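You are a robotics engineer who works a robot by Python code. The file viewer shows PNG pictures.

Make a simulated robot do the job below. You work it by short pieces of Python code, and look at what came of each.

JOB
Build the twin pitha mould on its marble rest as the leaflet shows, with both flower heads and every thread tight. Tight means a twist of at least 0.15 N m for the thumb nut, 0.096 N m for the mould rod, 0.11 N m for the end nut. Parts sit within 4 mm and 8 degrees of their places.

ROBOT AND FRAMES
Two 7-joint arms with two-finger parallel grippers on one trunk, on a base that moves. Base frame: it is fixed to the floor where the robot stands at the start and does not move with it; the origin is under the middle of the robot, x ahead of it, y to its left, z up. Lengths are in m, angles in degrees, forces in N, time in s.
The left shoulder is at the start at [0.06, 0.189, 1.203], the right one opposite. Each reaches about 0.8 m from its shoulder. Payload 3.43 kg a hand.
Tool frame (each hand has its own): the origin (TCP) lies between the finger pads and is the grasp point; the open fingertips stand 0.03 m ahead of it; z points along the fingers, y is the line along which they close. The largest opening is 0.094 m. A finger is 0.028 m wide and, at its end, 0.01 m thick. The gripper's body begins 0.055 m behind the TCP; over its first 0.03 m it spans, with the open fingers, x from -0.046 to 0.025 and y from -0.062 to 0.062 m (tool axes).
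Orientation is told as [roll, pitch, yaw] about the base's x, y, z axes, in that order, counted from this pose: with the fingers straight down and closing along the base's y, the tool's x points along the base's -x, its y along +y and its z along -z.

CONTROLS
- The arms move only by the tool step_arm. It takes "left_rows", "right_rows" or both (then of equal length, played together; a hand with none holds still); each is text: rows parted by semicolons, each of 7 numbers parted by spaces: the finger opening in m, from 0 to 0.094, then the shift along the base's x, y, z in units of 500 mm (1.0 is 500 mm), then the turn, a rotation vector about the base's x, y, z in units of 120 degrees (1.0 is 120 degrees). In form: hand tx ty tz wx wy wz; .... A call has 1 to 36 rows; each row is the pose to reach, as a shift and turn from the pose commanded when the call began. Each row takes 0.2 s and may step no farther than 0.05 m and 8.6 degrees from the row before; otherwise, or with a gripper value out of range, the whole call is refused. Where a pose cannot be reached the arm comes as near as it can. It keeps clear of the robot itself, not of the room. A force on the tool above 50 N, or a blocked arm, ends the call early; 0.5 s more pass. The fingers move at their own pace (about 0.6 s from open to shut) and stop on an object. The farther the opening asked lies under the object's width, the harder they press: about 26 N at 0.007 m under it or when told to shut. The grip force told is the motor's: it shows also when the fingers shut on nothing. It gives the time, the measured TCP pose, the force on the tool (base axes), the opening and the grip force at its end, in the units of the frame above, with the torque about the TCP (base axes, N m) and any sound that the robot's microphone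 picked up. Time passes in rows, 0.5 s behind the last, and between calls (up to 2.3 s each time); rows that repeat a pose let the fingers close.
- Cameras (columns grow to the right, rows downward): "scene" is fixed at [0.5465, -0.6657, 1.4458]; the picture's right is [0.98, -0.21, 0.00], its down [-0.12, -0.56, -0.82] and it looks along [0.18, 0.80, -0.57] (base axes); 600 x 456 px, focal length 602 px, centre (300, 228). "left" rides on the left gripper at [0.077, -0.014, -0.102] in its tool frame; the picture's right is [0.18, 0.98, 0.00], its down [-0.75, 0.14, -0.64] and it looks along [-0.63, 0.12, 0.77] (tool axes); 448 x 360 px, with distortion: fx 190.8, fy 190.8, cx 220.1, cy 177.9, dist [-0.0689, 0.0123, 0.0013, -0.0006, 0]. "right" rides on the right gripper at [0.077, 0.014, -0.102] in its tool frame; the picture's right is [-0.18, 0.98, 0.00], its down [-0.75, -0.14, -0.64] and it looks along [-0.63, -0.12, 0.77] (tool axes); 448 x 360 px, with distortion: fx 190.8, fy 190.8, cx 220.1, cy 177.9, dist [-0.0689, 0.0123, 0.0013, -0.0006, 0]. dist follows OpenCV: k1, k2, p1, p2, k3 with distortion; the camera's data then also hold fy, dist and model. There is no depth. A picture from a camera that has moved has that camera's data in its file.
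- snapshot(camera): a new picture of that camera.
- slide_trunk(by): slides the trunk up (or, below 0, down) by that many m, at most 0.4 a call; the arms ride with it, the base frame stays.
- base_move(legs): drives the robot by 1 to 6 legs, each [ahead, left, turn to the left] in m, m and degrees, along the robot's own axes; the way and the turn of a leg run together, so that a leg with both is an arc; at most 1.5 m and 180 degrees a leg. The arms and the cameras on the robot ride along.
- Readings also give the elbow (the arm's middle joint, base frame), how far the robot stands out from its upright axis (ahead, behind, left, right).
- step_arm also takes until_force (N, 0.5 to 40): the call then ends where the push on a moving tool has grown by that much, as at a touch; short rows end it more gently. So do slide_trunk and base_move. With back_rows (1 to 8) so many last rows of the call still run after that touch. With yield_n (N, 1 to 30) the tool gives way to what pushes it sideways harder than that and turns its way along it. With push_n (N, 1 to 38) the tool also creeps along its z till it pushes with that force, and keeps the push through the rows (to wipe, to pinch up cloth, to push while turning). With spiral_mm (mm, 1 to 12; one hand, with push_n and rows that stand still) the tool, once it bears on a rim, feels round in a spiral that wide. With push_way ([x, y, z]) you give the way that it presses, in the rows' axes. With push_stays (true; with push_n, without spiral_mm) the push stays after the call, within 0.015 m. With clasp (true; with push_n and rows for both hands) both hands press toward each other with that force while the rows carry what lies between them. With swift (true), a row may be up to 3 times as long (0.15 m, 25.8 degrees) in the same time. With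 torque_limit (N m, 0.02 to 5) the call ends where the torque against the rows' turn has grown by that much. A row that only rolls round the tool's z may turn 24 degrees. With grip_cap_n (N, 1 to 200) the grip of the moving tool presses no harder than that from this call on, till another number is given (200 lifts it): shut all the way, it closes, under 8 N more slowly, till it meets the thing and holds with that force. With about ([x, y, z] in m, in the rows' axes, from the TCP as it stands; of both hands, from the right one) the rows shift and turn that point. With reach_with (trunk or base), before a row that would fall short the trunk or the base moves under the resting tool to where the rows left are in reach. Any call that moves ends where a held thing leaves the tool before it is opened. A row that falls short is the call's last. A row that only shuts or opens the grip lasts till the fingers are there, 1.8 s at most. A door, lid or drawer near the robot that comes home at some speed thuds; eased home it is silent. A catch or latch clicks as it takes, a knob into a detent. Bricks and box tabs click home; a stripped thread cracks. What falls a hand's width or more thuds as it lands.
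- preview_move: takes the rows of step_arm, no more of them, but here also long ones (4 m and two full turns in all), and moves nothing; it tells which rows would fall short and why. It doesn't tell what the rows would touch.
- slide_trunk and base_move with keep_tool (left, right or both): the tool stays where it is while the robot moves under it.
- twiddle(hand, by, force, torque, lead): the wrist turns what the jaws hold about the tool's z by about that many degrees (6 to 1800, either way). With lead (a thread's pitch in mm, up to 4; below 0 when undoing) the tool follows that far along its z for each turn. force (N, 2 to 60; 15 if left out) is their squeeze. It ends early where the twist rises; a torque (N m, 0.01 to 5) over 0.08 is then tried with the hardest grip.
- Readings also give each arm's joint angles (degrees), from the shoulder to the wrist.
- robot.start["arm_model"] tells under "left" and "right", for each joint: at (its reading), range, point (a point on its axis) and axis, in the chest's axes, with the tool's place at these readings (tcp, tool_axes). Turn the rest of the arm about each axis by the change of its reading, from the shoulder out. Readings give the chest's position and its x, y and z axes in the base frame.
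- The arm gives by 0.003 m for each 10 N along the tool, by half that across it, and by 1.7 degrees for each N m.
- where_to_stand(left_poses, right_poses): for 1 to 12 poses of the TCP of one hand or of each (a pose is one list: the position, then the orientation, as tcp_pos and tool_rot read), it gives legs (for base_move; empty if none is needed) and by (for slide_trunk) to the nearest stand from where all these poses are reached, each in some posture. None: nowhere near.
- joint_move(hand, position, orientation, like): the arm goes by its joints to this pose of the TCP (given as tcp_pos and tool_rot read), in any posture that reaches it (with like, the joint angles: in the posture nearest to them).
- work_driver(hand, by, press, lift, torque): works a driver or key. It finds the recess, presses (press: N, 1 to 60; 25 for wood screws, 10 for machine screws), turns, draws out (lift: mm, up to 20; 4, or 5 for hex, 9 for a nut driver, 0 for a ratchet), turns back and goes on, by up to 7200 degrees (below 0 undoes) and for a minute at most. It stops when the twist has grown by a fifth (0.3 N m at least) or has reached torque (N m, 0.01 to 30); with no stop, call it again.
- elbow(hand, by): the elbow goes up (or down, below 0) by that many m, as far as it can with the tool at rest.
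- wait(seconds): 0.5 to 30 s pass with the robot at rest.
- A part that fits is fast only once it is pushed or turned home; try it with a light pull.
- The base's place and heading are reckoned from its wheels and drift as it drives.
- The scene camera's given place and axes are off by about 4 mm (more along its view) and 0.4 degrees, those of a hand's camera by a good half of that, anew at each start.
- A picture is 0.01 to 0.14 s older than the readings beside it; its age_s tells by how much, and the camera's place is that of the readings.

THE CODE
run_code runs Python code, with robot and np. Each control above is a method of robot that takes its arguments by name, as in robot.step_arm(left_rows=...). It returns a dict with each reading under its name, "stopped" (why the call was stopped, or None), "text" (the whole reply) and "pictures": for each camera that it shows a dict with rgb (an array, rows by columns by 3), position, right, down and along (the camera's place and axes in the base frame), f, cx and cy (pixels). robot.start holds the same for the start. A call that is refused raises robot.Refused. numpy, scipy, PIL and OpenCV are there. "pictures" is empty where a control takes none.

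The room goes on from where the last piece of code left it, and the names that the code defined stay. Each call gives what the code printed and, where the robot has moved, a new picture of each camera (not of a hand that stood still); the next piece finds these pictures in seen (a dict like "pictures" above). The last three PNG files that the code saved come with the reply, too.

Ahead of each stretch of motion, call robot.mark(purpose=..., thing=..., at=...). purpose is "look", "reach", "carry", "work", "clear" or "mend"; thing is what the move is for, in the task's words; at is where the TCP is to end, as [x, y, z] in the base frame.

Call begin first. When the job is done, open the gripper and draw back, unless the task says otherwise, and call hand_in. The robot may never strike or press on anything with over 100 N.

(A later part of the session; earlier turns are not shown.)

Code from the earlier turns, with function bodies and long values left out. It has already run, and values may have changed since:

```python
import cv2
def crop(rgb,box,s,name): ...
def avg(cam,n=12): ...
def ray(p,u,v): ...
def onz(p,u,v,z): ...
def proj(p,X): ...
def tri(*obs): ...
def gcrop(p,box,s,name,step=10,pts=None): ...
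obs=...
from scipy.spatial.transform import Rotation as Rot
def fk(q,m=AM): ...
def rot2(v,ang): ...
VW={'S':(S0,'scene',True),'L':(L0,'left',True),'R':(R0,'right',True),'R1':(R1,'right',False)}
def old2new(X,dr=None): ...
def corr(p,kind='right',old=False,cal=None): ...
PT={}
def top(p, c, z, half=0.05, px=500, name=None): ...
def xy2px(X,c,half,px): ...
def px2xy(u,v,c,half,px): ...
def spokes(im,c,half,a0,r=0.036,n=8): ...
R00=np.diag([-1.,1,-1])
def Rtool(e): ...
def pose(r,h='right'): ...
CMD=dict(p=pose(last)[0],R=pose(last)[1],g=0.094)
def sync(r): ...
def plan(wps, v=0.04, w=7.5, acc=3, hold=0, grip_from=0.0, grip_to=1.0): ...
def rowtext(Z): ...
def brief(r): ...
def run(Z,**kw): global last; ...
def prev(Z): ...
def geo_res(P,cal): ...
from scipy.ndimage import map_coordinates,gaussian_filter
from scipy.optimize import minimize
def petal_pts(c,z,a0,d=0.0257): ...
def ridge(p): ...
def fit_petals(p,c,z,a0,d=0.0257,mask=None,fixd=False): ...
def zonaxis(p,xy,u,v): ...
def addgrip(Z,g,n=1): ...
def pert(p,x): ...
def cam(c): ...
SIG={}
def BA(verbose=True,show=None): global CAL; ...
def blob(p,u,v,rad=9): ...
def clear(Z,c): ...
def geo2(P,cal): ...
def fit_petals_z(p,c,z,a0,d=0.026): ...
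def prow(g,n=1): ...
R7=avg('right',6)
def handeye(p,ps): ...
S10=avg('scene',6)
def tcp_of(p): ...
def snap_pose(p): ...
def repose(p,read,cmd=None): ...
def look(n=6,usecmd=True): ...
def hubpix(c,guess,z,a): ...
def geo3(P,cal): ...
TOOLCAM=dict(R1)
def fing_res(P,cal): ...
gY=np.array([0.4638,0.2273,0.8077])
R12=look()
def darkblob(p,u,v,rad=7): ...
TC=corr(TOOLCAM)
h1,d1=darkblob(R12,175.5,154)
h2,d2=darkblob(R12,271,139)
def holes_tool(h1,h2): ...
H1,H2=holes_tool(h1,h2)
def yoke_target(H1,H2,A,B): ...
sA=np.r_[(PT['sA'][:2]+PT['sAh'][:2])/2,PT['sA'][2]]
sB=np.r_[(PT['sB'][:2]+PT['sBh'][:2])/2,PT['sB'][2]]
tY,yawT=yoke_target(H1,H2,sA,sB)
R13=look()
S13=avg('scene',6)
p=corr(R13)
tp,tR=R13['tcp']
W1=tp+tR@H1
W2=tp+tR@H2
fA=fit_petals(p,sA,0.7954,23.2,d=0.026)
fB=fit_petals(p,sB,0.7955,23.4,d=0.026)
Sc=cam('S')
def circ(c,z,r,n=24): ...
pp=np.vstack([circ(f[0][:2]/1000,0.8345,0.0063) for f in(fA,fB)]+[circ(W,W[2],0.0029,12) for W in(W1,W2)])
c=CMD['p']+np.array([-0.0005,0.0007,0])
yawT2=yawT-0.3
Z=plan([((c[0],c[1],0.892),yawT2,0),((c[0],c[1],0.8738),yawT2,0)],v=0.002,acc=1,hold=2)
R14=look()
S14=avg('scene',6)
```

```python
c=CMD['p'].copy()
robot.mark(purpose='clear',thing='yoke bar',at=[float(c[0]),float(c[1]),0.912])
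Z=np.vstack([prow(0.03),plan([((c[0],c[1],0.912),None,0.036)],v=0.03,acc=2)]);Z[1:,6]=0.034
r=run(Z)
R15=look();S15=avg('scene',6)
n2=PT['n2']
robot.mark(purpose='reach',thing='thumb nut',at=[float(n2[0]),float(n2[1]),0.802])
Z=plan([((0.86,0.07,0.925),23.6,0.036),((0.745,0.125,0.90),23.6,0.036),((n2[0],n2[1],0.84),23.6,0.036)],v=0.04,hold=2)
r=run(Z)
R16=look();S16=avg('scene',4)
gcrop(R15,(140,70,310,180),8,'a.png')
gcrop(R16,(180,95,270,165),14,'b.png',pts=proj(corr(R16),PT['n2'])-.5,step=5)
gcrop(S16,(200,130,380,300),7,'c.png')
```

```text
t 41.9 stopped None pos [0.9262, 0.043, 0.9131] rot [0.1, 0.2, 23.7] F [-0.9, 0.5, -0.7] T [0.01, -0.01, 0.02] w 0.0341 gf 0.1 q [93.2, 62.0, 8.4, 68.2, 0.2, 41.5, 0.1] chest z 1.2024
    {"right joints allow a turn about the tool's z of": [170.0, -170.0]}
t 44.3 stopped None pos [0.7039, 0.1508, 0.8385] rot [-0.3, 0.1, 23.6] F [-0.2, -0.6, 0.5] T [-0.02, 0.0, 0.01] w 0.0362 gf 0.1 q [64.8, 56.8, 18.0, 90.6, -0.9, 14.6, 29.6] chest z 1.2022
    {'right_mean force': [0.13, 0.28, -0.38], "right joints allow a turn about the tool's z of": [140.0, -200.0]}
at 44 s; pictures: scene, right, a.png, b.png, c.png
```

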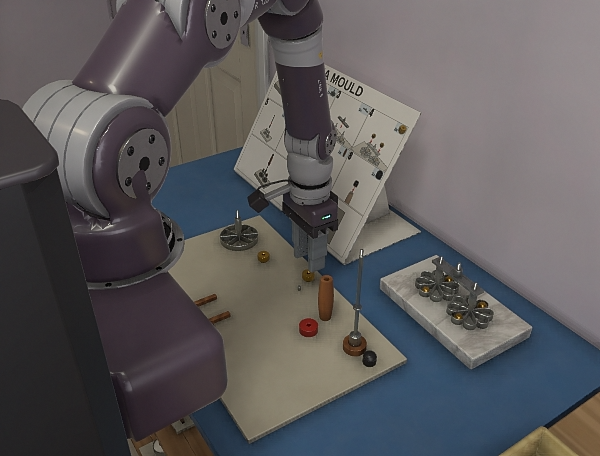

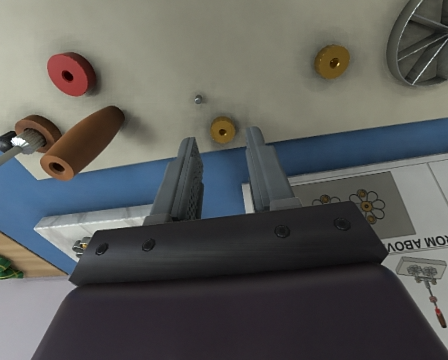

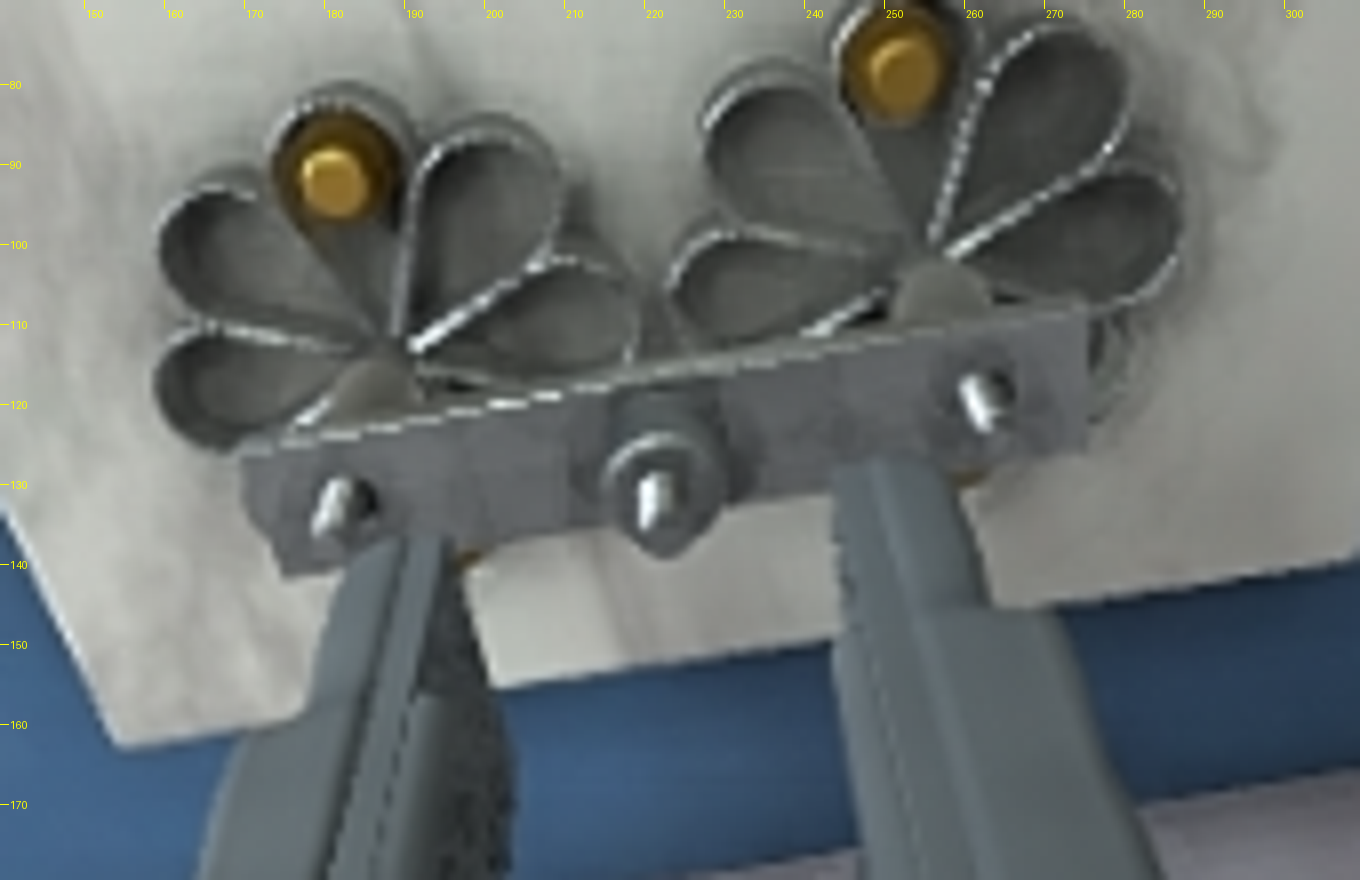

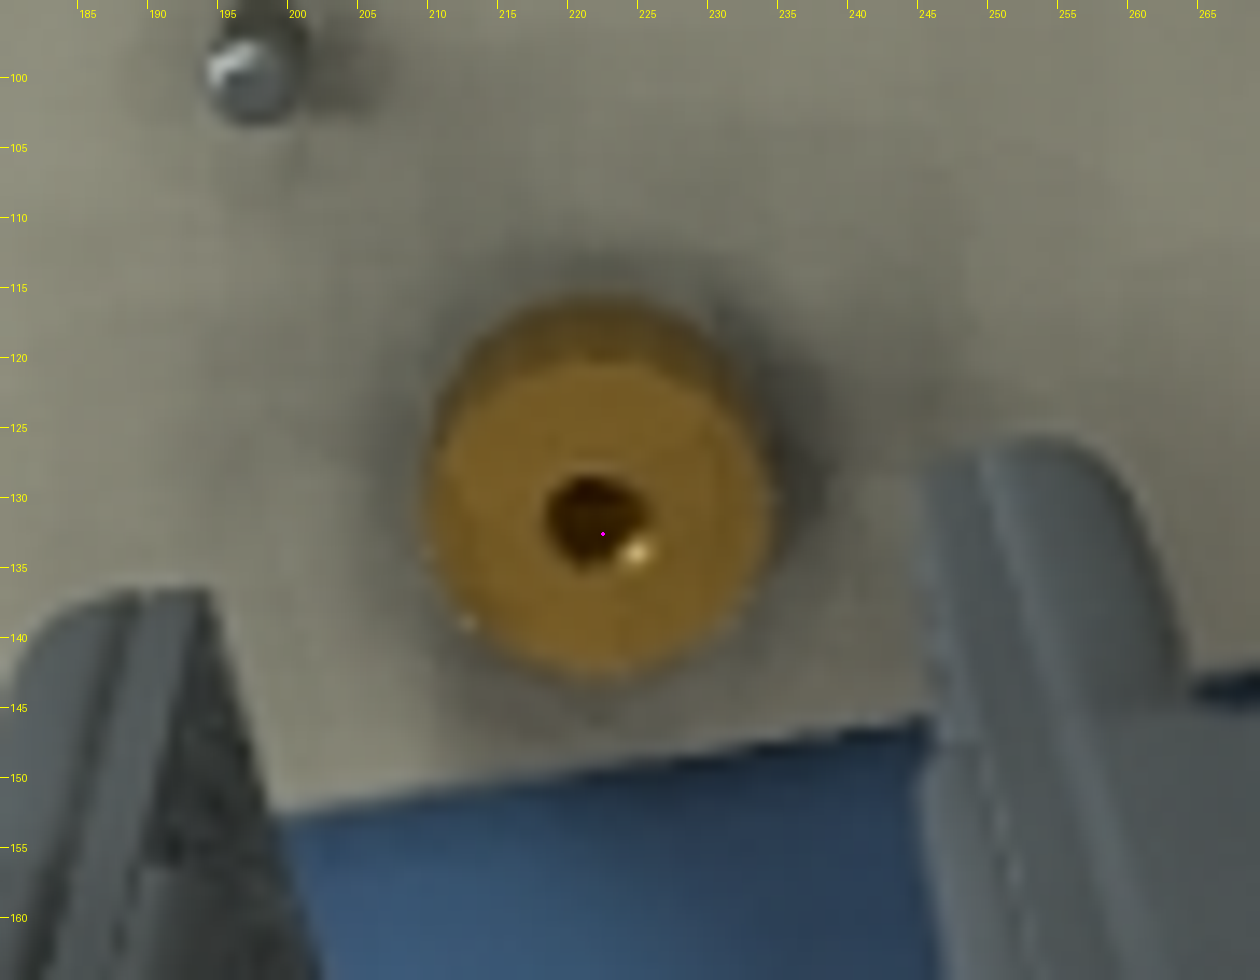

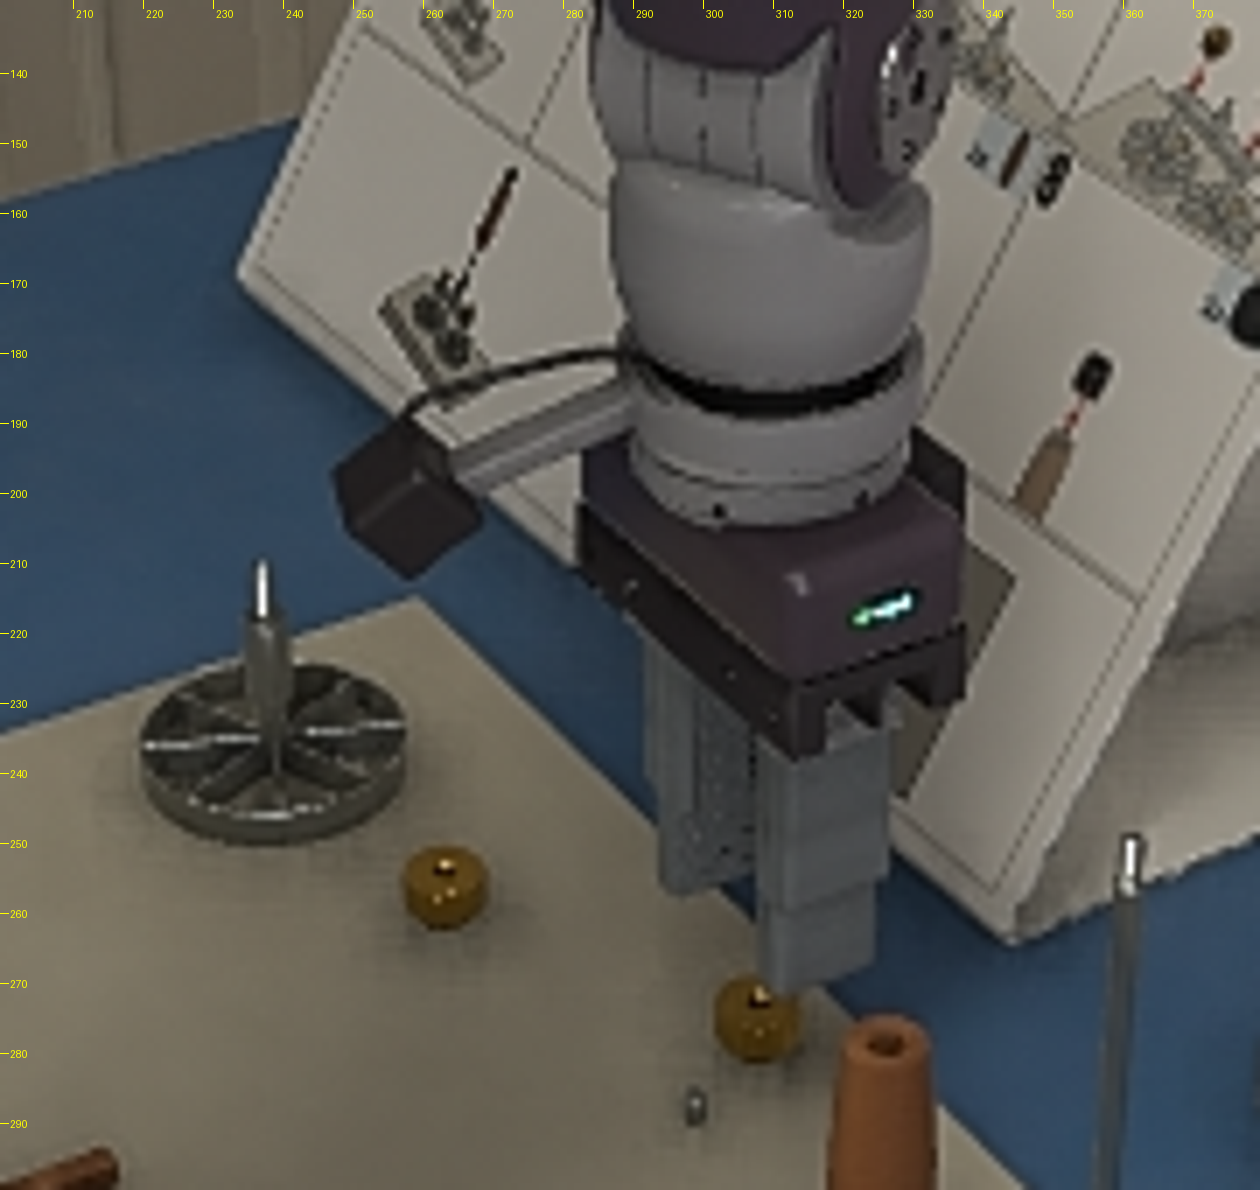

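```python
def render_cyl(p,box,circles,ss=6):
    pts=np.vstack([circ(c,z,r,48) for c,z,r in circles]);uv=(proj(p,pts)-np.array(box[:2]))*ss-.5
    hull=cv2.convexHull((uv*16).round().astype(np.int32))
    m=np.zeros(((box[3]-box[1])*ss,(box[2]-box[0])*ss),np.uint8);cv2.fillConvexPoly(m,hull,255,cv2.LINE_AA,4)
    return gaussian_filter(cv2.resize(m.astype(np.float32)/255,None,fx=1/ss,fy=1/ss,interpolation=cv2.INTER_AREA),0.6)
def fit_cyl(p,c,z0,z1,r,feat,pad=5,w=None,fitz=False):
    uv=proj(p,np.vstack([circ(c,z0,r),circ(c,z1,r)]));box=(int(uv[:,0].min())-pad,int(uv[:,1].min())-pad,int(uv[:,0].max())+pad,int(uv[:,1].max())+pad)
    box=(max(box[0],0),max(box[1],0),min(box[2],p['rgb'].shape[1]),min(box[3],p['rgb'].shape[0]))
    a=p['rgb'][box[1]:box[3],box[0]:box[2]].astype(float);F=feat(a)
    def res(x):
        dz=x[3]/1000 if fitz else 0
        return (render_cyl(p,box,[(x[:2]/1000,z0,x[2]/1000),(x[:2]/1000,z1+dz,x[2]/1000)])-F).ravel()
    x0=np.array([c[0]*1000,c[1]*1000,r*1000]+([0.] if fitz else []))
    s=minimize(lambda x:(res(x)**2).sum(),x0,method='Nelder-Mead',options=dict(initial_simplex=np.vstack([x0,x0+np.eye(len(x0))*0.7]),xatol=0.01,fatol=0.01))
    return s.x,s.fun
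brass=lambda a:np.clip(((a[...,0]-a[...,2])/(a[...,0]+10)-0.2)/0.35,0,1)
red=lambda a:np.clip(((a[...,0]-a[...,1])/(a[...,0]+10)-0.1)/0.4,0,1)
VW['R16']=(R16,'right',False);VW['R15']=(R15,'right',False)
p=corr(R16);print(R16['tcp'][0])
for nm,q in(('R16',p),('R2',cam('R2')),('R3',cam('R3')),('S',cam('S'))):
    print(nm,'n2',fit_cyl(q,PT['n2'],0.7677,0.7824,0.0105,brass,pad=4))
for nm,q in(('R16',p),('R2',cam('R2')),('R1',cam('R1')),('S',cam('S'))):
    print(nm,'n1',fit_cyl(q,PT['n1'],0.7677,0.7824,0.0105,brass,pad=4))
for nm,q in(('R16',p),('R7',cam('R7')),('S',cam('S'))):
    print(nm,'red',fit_cyl(q,PT['red'],0.7677,0.7811,0.0145,red,pad=3))
gcrop(R16,(0,45,135,195),8,'a.png')
gcrop(R16,(270,165,448,345),7,'b.png')
# wall foot and camera reach
for u,v in((121,208),(259,192.5),(419,166)): X=onz(cam('R4'),u,v,0.760);print('wall foot',X)
Sc=cam('S');tp,tR=R16['tcp']
for u,v in((247,197.5),(248.5,204.5),(258,189.5)):
    o,d=ray(Sc,u,v);
    for yy in(0.0,0.014,0.028):
        s=(yy-(o-tp)@tR[:,1])/(d@tR[:,1]);print((u,v),tR.T@(o+s*d-tp))
```

```text
[0.7049 0.1516 0.8386]
R16 n2 (array([705.6059, 151.8514,  10.0525]), np.float64(10.334830229612487))
R2 n2 (array([706.1354, 153.2232,   9.4876]), np.float64(14.340391530925007))
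R3 n2 (array([706.579 , 153.3839,   9.3396]), np.float64(32.50076424417804))
S n2 (array([704.8385, 153.3767,   9.5498]), np.float64(6.342287181514871))
R16 n1 (array([632.0656, 217.5978,  10.0369]), np.float64(24.184824500984163))
R2 n1 (array([633.5311, 218.7215,   9.6361]), np.float64(21.269604856937647))
R1 n1 (array([633.6327, 218.0287,   9.2738]), np.float64(6.3899153585500414))
S n1 (array([632.6907, 218.0993,   9.4691]), np.float64(5.699014873551079))
R16 red (array([685.2552,  25.4323,  14.3835]), np.float64(20.419943215721126))
R7 red (array([685.6043,  25.8665,  14.245 ]), np.float64(7.39382281290637))
S red (array([685.4102,  26.7755,  14.4897]), np.float64(2.7651535515300933))
wall foot [ 1.1406 -0.1116  0.76  ]
wall foot [1.0518 0.0975 0.76  ]
wall foot [0.9474 0.3058 0.76  ]
(247, 197.5) [ 0.1095 -0.     -0.1339]
(247, 197.5) [ 0.1027  0.014  -0.1243]
(247, 197.5) [ 0.0959  0.028  -0.1148]
(248.5, 204.5) [ 0.1078  0.     -0.1211]
(248.5, 204.5) [ 0.1009  0.014  -0.1112]
(248.5, 204.5) [ 0.094   0.028  -0.1014]
(258, 189.5) [ 0.0907 -0.     -0.1417]
(258, 189.5) [ 0.0834  0.014  -0.1323]
(258, 189.5) [ 0.0762  0.028  -0.1228]
at 44 s; pictures: a.png, b.png
```

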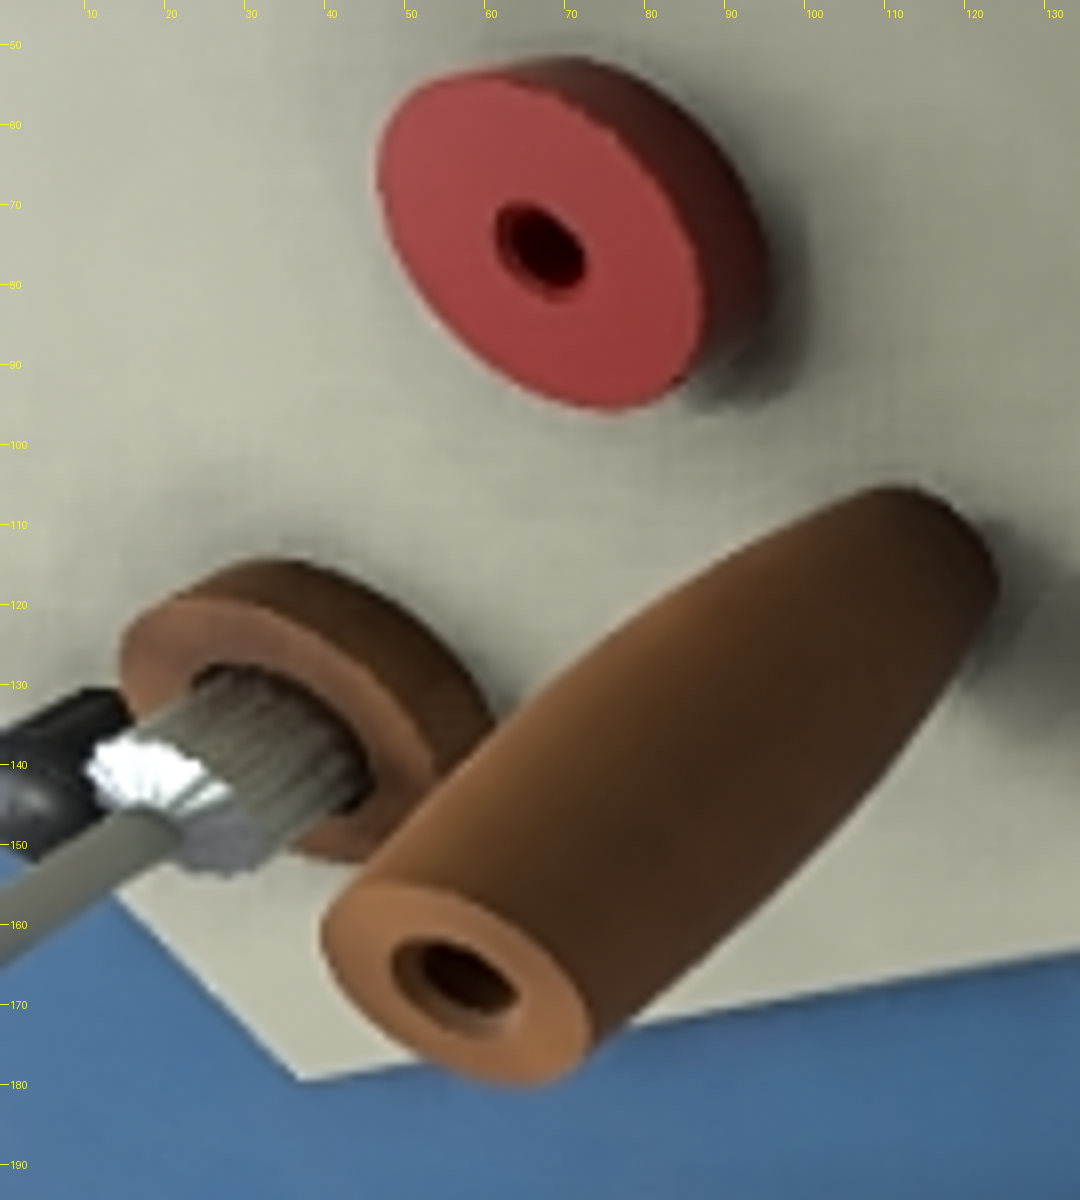

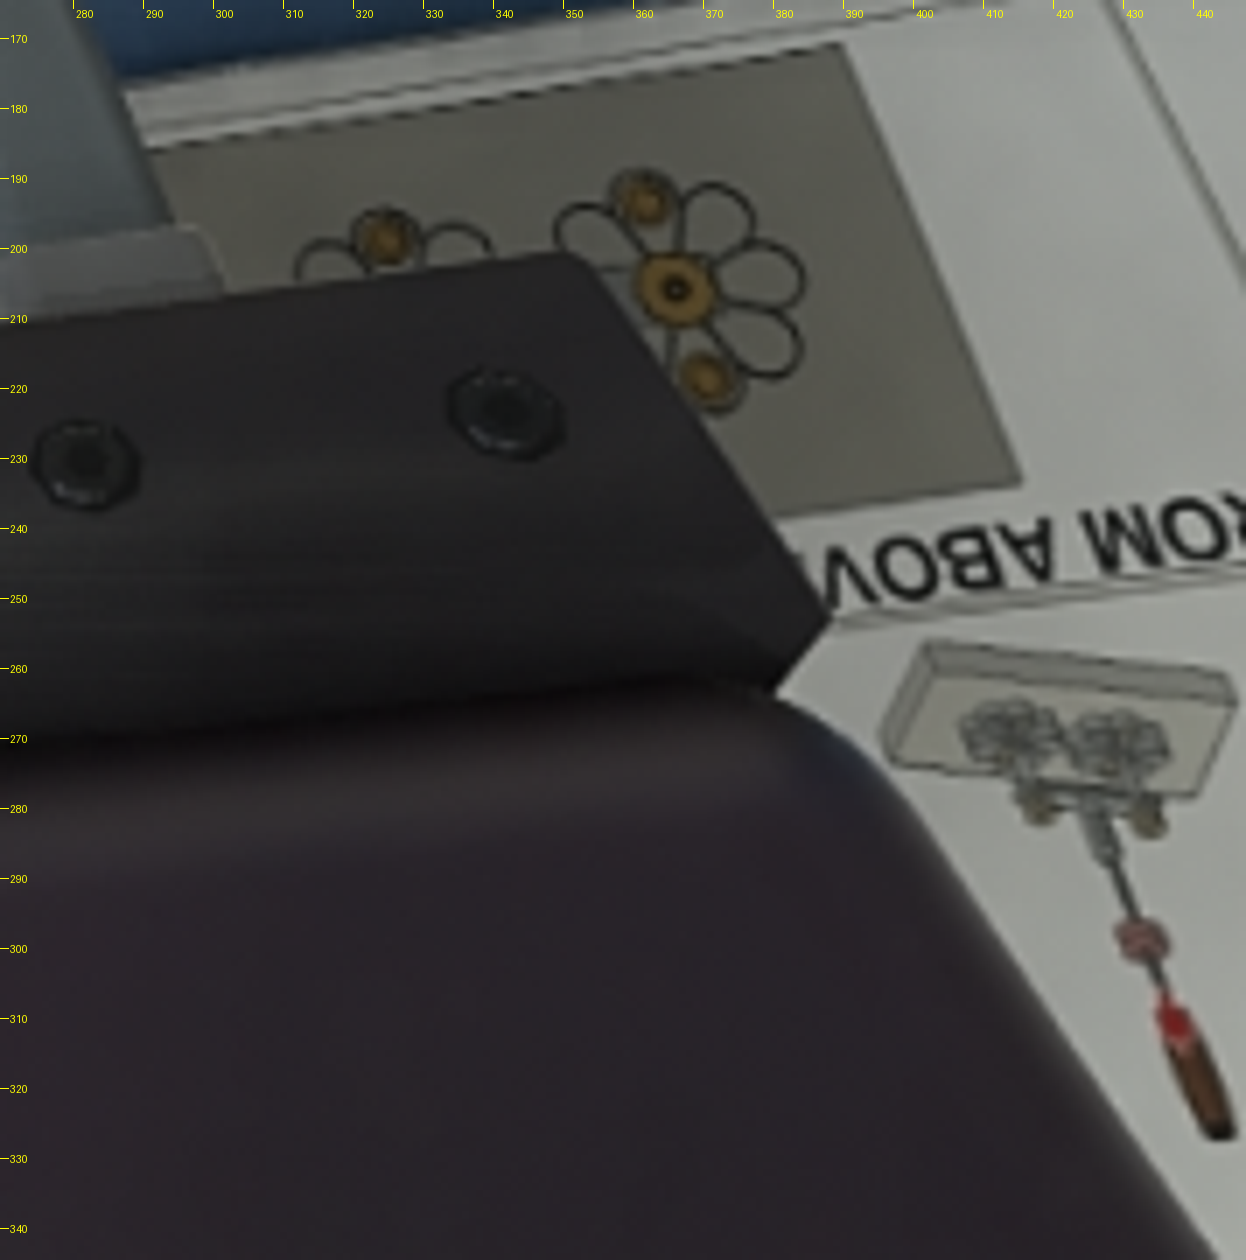

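```python
obs['n2']['R16']=(222.3,131.8);obs['red']['R16']=(66.7,75.4)
obs['htop']=dict(R16=(56.2,167.3),S=(326.0,278.2))
obs['m4']=dict(R16=(36.8,179.3),S=(406.8,358.0))
obs['red']['R7']=darkblob(R7,120,187,6)[0];obs['n1']['R16']=darkblob(R16,333,62,7)[0];print(obs['red']['R7'],obs['n1']['R16'])
SIG[('n1','R16')]=0.7
BA(show=['n1','n2','red','htop','m4','m1','sA','sB','rodtip'])
p=corr(R16);n2c=onz(p,222.8,132.3,PT['n2'][2]);print(n2c,R16['tcp'][0],CMD['p'])
gcrop(R16,(305,35,360,90),14,'b.png',pts=[obs['n1']['R16']],step=5)
```

```text
(np.float64(119.33402214597629), np.float64(186.89609326263258)) (np.float64(333.57775821596243), np.float64(62.4128195096505))
scene [ 0.1  3.  -3. ] [-0.21  0.23  0.1 ] sd [2.6 2.1 1.5]
left [-0.6  1.5 -5.4] [ 0.05 -0.11  0.12] sd [1.3 1.4 1.3]
right [-1.5 -2.9  5. ] [ 0.03  0.1  -0.12] sd [0.3 0.5 0.8]
drift [-0.0007  0.    ] 4.210961530351307
{'R11': ([-0.1, -0.2, -0.0], [-0.04, 0.03, -0.02]), 'R16': ([0.2, 0.1, 0.0], [0.02, -0.04, 0.02]), 'R15': ([-0.0, 0.0, -0.0], [0.0, 0.0, -0.0])}
n1 [0.6324 0.2163 0.7823] sd [0.6 0.6 1.1] {'S': 0.1, 'L': 0.1, 'R1': 0.4, 'R2': 0.4, 'R16': 0.2}
n2 [0.7048 0.1519 0.7823] sd [0.6 0.4 1.1] {'S': 0.1, 'L': 0.2, 'R2': 0.2, 'R3': 0.2, 'R16': 0.1}
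red [0.6851 0.0256 0.7809] sd [0.5 0.4 1. ] {'S': 0.1, 'L': 0.3, 'R2': 0.4, 'R3': 0.5, 'R16': 0.2, 'R7': 0.3}
rodtip [ 0.749  -0.0209  0.9559] sd [0.6 0.7 1.1] {'S': 0.1, 'L': 0.1}
m1 [0.3924 0.2588 0.7675] sd [0.7 0.7 1.1] {'S': 0.2, 'L': 0.2, 'R': 0.3}
sA [0.9411 0.008  0.8494] sd [0.6 0.3 1. ] {'R8': 0.3, 'R9': 0.1, 'R10': 0.2, 'R6': 0.3, 'S': 0.2}
sB [0.9106 0.0776 0.8493] sd [0.6 0.4 1.1] {'R10': 0.5, 'S': 0.2}
htop [0.7166 0.0527 0.8486] sd [0.6 0.5 1. ] {'R16': 0.1, 'S': 0.2}
m4 [ 0.8224 -0.0534  0.7681] sd [0.7 0.7 1.1] {'R16': 0.2, 'S': 0.2}
[0.7044 0.1517 0.7823] [0.7049 0.1516 0.8386] [0.7051 0.152  0.84  ]
at 44 s; pictures: b.png
```

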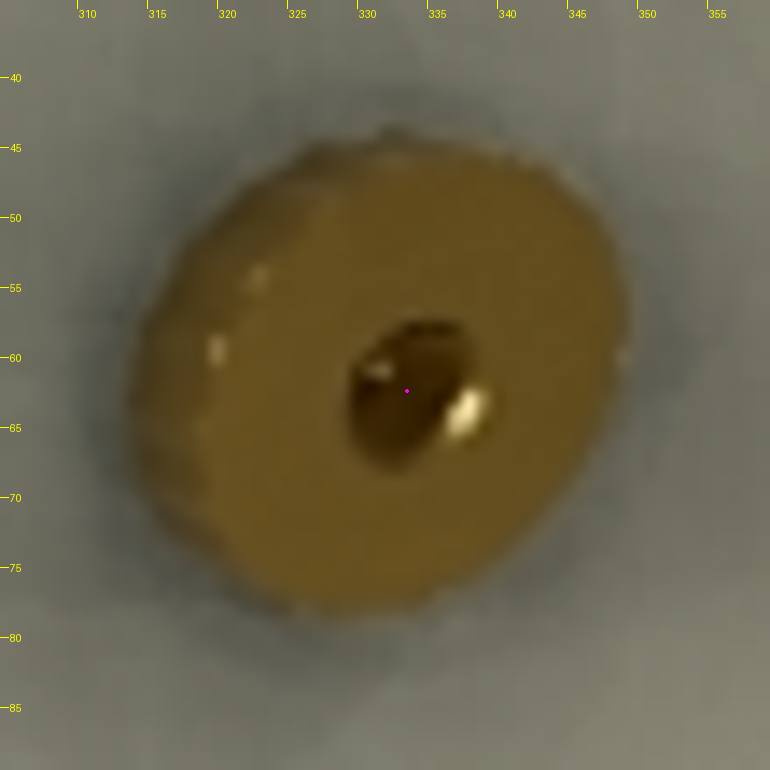

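```python
gN=np.array([0.7048,0.1520,0.8022])
Z=plan([(gN,23.6,0.032)],v=0.018,acc=2,hold=1);Z=addgrip(Z,0)
r=run(Z)
R17=look()
axis_px=proj(TC,np.array([[0,0,z] for z in(0.0189,0.0335)]))-.5;print(axis_px)
gcrop(R17,(185,115,260,185),16,'a.png',pts=np.vstack([axis_px,proj(TC,circ((0,0),0.0189,0.0102))-.5]),step=5)
```

```text
t 46.2 stopped None pos [0.7049, 0.151, 0.8004] rot [-0.3, 0.2, 23.6] F [-0.2, 0.1, -0.3] T [-0.02, 0.01, -0.02] w 0.0209 gf 25.7 q [64.8, 63.2, 18.5, 85.7, -0.6, 12.9, 29.4] chest z 1.2021
    {'right_mean force': [-0.23, 0.01, -0.14], "right joints allow a turn about the tool's z of": [140.0, -200.0]}
[[222.3379 155.9438]
 [222.1239 145.5941]]
at 46 s; pictures: scene, right, a.png
```

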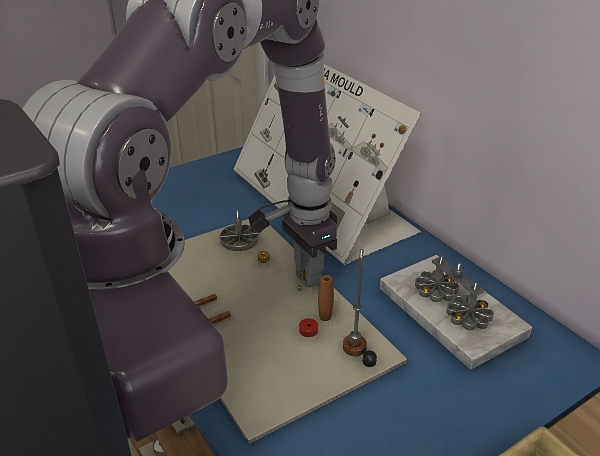

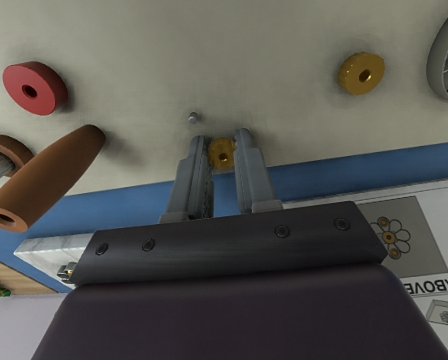

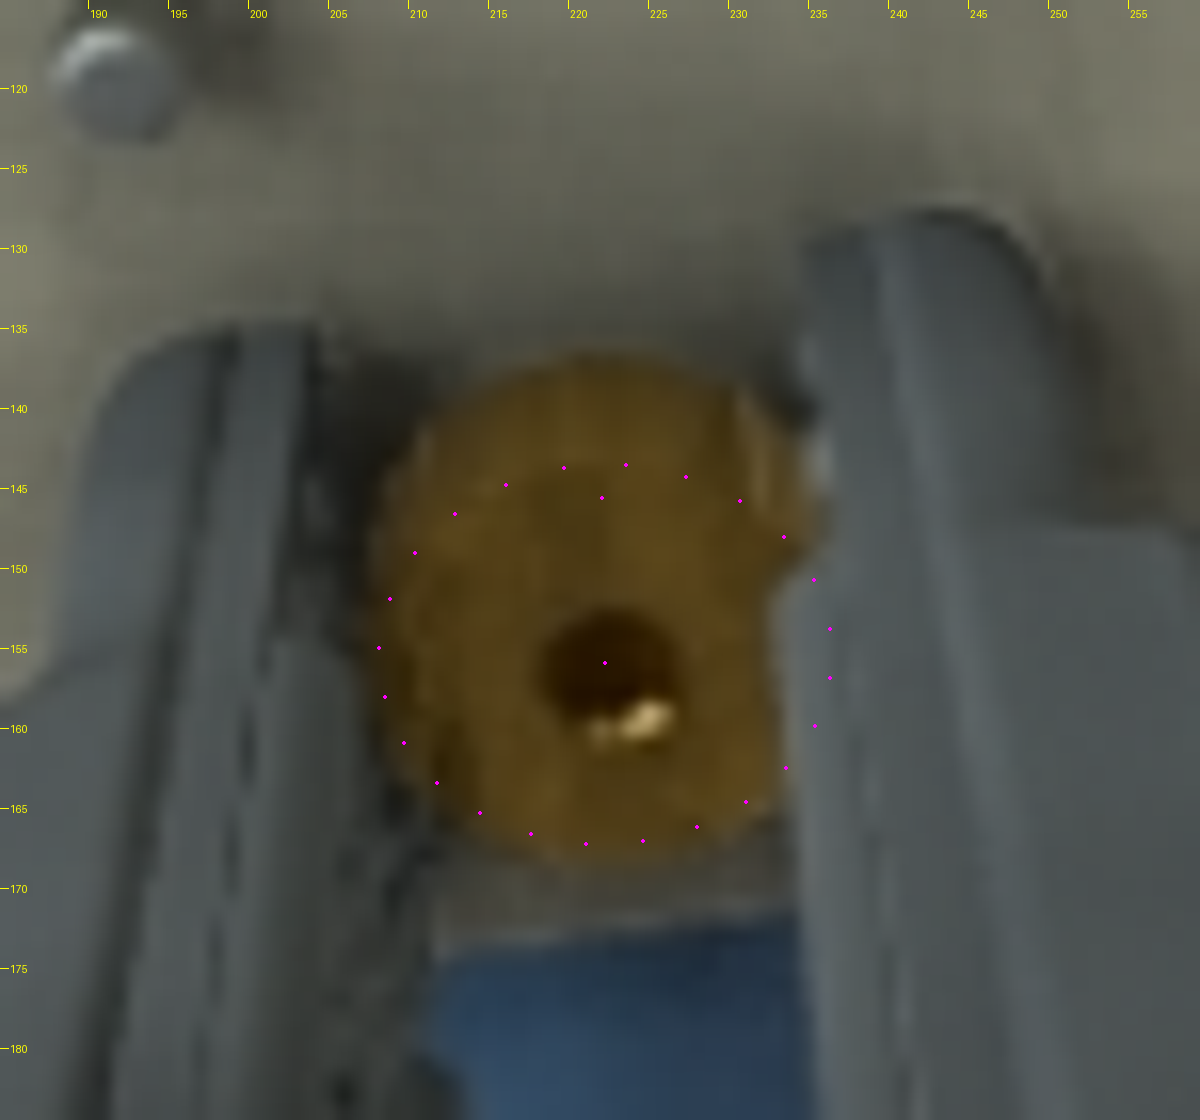

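```python
p=corr(R15)
fA=fit_petals(p,sA,0.7954,23.2,d=0.026);fB=fit_petals(p,sB,0.7955,23.4,d=0.026);print(fA,fB)
p14=corr(R14);print(fit_petals(p14,sA,0.7954,23.2,d=0.026),fit_petals(p14,sB,0.7955,23.4,d=0.026))
print('boss',onz(p,222.6+.5,131.3+.5,0.8530))
q=corr(S15,'scene',True);print(fit_petals(q,sA,0.7954,23.2,d=0.026,fixd=True),fit_petals(q,sB,0.7955,23.2,d=0.026,fixd=True))
q=corr(S10,'scene',True);print(fit_petals(q,sA,0.7954,23.2,d=0.026,fixd=True),fit_petals(q,sB,0.7955,23.2,d=0.026,fixd=True))
offN=onz(TC,222.6+.5,156.8+.5,0.0189);print(offN)
print(fit_cyl(TC|{'rgb':R17['rgb']},(0,0),0.0335,0.0189,0.0105,brass,pad=2))
```

```text
(array([941.0404,   7.736 ,  23.2359,  26.1251]), np.float64(-4.338007036694023)) (array([910.5817,  77.8311,  23.1734,  25.7665]), np.float64(-4.050414315127724))
(array([941.0589,   7.4835,  22.9989,  25.8552]), np.float64(-5.145779909573123)) (array([910.6866,  77.4224,  23.4261,  25.6717]), np.float64(-5.198666612432691))
boss [0.925  0.0439 0.853 ]
(array([941.212 ,   8.0076,  23.0763,  26.6287]), np.float64(-4.218447687465078)) (array([910.2575,  77.7887,  24.1566,  26.238 ]), np.float64(-3.500396965729527))
(array([940.9987,   8.0074,  23.1325,  26.5357]), np.float64(-4.152457200869012)) (array([910.9024,  77.7337,  23.0138,  26.5941]), np.float64(-3.6802356939105305))
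[-0.0008  0.0001  0.0189]
(array([-1.6965, -1.2423,  9.5936]), np.float64(26.749124028285685))
at 46 s; pictures: none, as the robot has not moved
```

```python
sA=np.array([0.9411,0.0079,0.8494]);sB=np.array([0.9106,0.0777,0.8494])
yawM=23.6
tN=sB-Rtool([0,0,yawM])@np.array([offN[0],offN[1],0])
robot.mark(purpose='carry',thing='thumb nut',at=[float(tN[0]),float(tN[1]),0.881])
Z=plan([((gN[0],gN[1],0.83),None,0),((0.76,0.122,0.90),yawM,0),((0.87,0.088,0.915),yawM,0),((tN[0],tN[1],0.889),yawM,0)],v=0.04,hold=2)
r=run(Z)
R18=look();S18=avg('scene',6)
p=corr(R18);tp,tR=R18['tcp'];print(tp,tp+tR@offN,tp+tR@np.array([offN[0],offN[1],0.0335]))
print(fit_petals(p,sA,0.7954,23.2,d=0.026),fit_petals(p,sB,0.7955,23.4,d=0.026))
gcrop(R18,(110,85,280,190),8,'a.png',pts=proj(p,np.array([sA,sB,(sA+sB)/2+[0,0,0.0125]]))-.5)
gcrop(S18,(415,215,475,290),14,'b.png',pts=proj(cam('S'),np.vstack([sB,circ(sB,tp[2]-0.0335,0.0105)]))-.5,step=5)
```

```text
t 48.7 stopped None pos [0.9106, 0.0788, 0.8879] rot [-0.3, 0.2, 23.6] F [-0.2, -0.2, -0.1] T [0.02, 0.02, 0.01] w 0.0209 gf 25.9 q [88.8, 66.9, 6.2, 66.8, -0.4, 40.2, 5.1] chest z 1.2025
    {'right_mean force': [0.7, 0.05, -0.2], "right joints allow a turn about the tool's z of": [160.0, -170.0]}
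[0.9104 0.078  0.8874] [0.9111 0.0783 0.8685] [0.9111 0.0782 0.8539]
(array([941.3738,   7.6863,  22.8761,  26.1785]), np.float64(-4.608935730171368)) (array([910.865 ,  77.8795,  23.8443,  25.8528]), np.float64(-4.964669545565385))
at 49 s; pictures: scene, right, a.png, b.png
```

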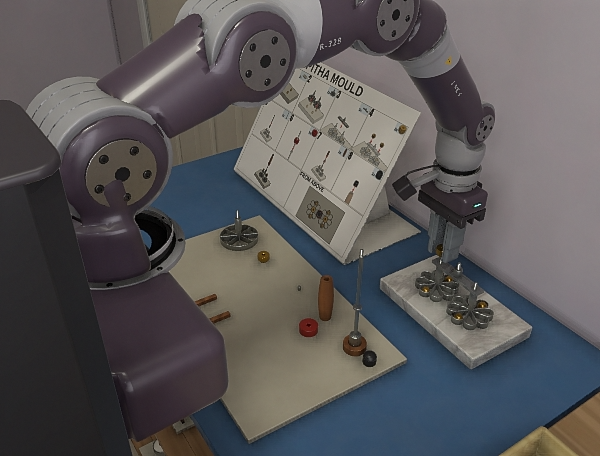

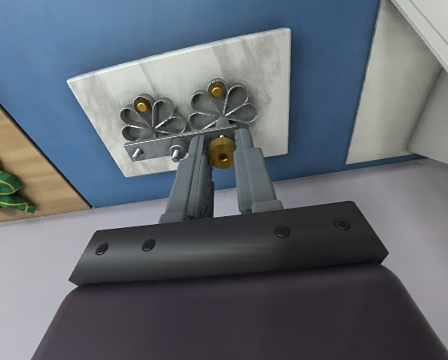

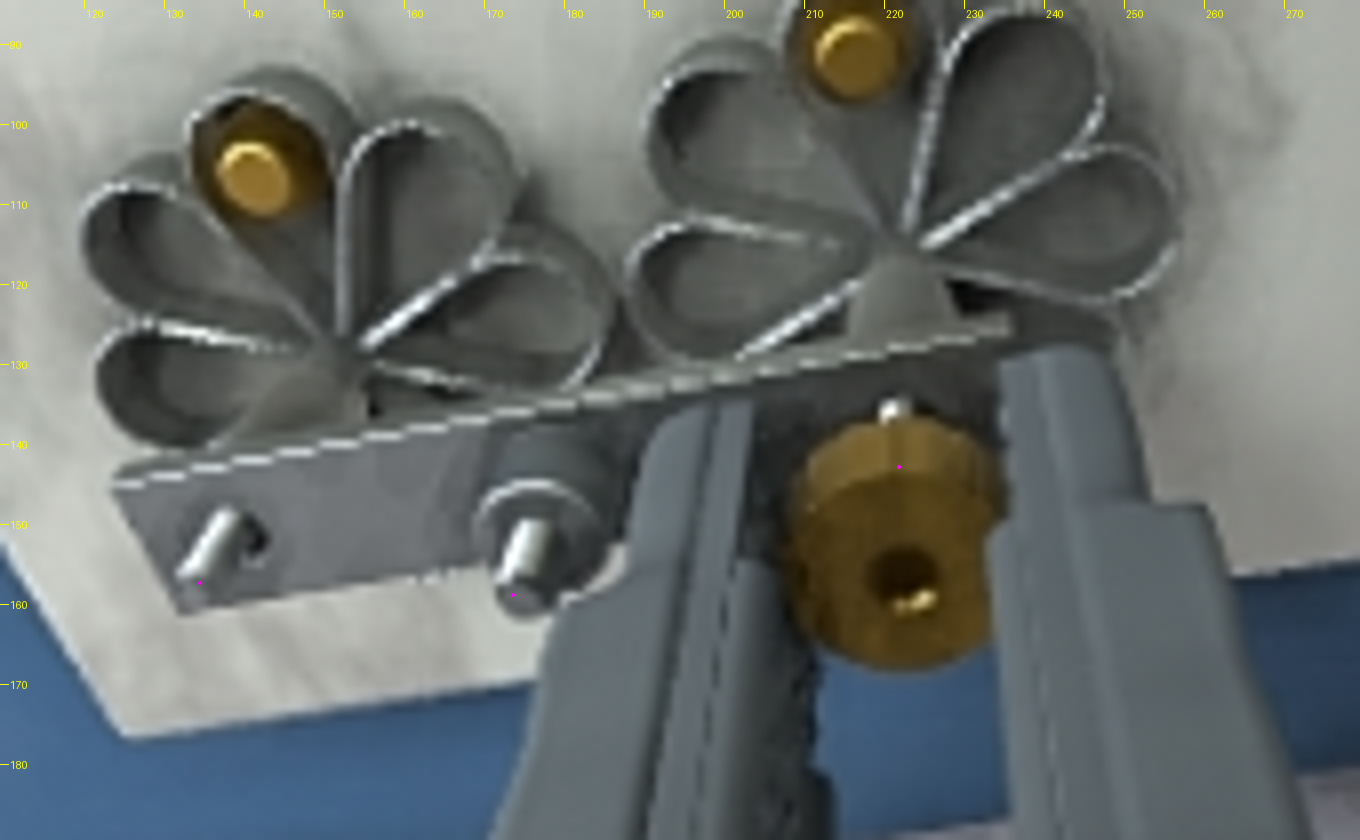

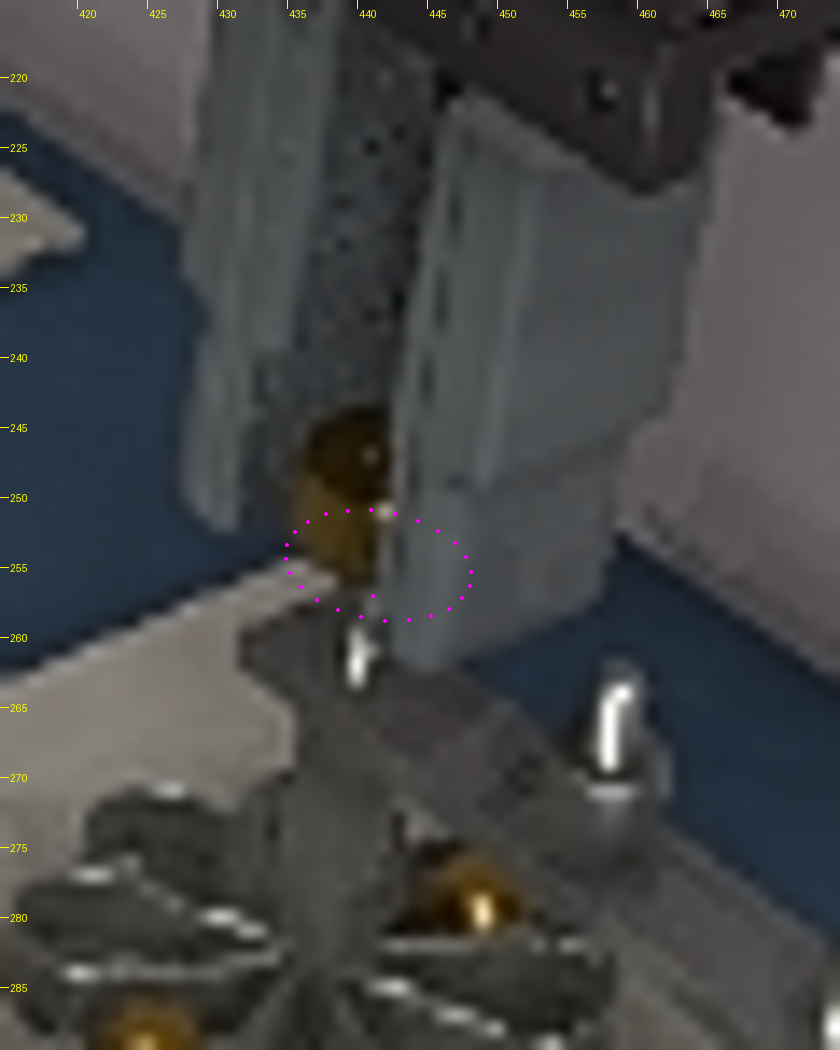

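```python
c=CMD['p']+np.array([-0.0002,-0.0004,0]);cN=c.copy()
Z=plan([((c[0],c[1],0.887),None,0),((c[0],c[1],0.875),None,0)],v=0.0012,acc=1,hold=2)
r=run(Z,until_force=3)
R19=look(usecmd=False);S19=avg('scene',6)
p=corr(R19);tp,tR=R19['tcp'];print(tp,tp+tR@offN)
print(fit_petals_z(p,sA,0.7954,23.2),fit_petals_z(p,sB,0.7955,23.4))
gcrop(R19,(110,85,280,190),8,'a.png')
gcrop(S19,(415,215,475,290),14,'b.png',step=5)
```

```text
t 51.5 stopped stopped in row 11 (right hand): the force on the tool changed by as much as was asked; the commanded pose now lies on the row's line, as far along as the tool got pos [0.9099, 0.0762, 0.8759] rot [-0.3, 0.2, 23.6] F [0.8, -0.4, -1.9] T [0.01, -0.01, 0.07] w 0.0209 gf 26.0 q [88.9, 68.0, 6.5, 66.2, -0.3, 39.4, 4.9] chest z 1.2024
    {"right joints allow a turn about the tool's z of": [160.0, -170.0], 'stopped in row 11 (right hand)': "the force on the tool changed by as much as was asked; the commanded pose now lies on the row's line, as far along as the tool got"}
[0.9099 0.0764 0.8756] [0.9105 0.0766 0.8567]
(array([941.6459,   7.6204,  23.1827, 792.6012]), np.float64(-4.729750527532556)) (array([911.2904,  77.1379,  23.8275, 794.7362]), np.float64(-4.938858311443794))
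at 51 s; pictures: scene, right, a.png, b.png
```

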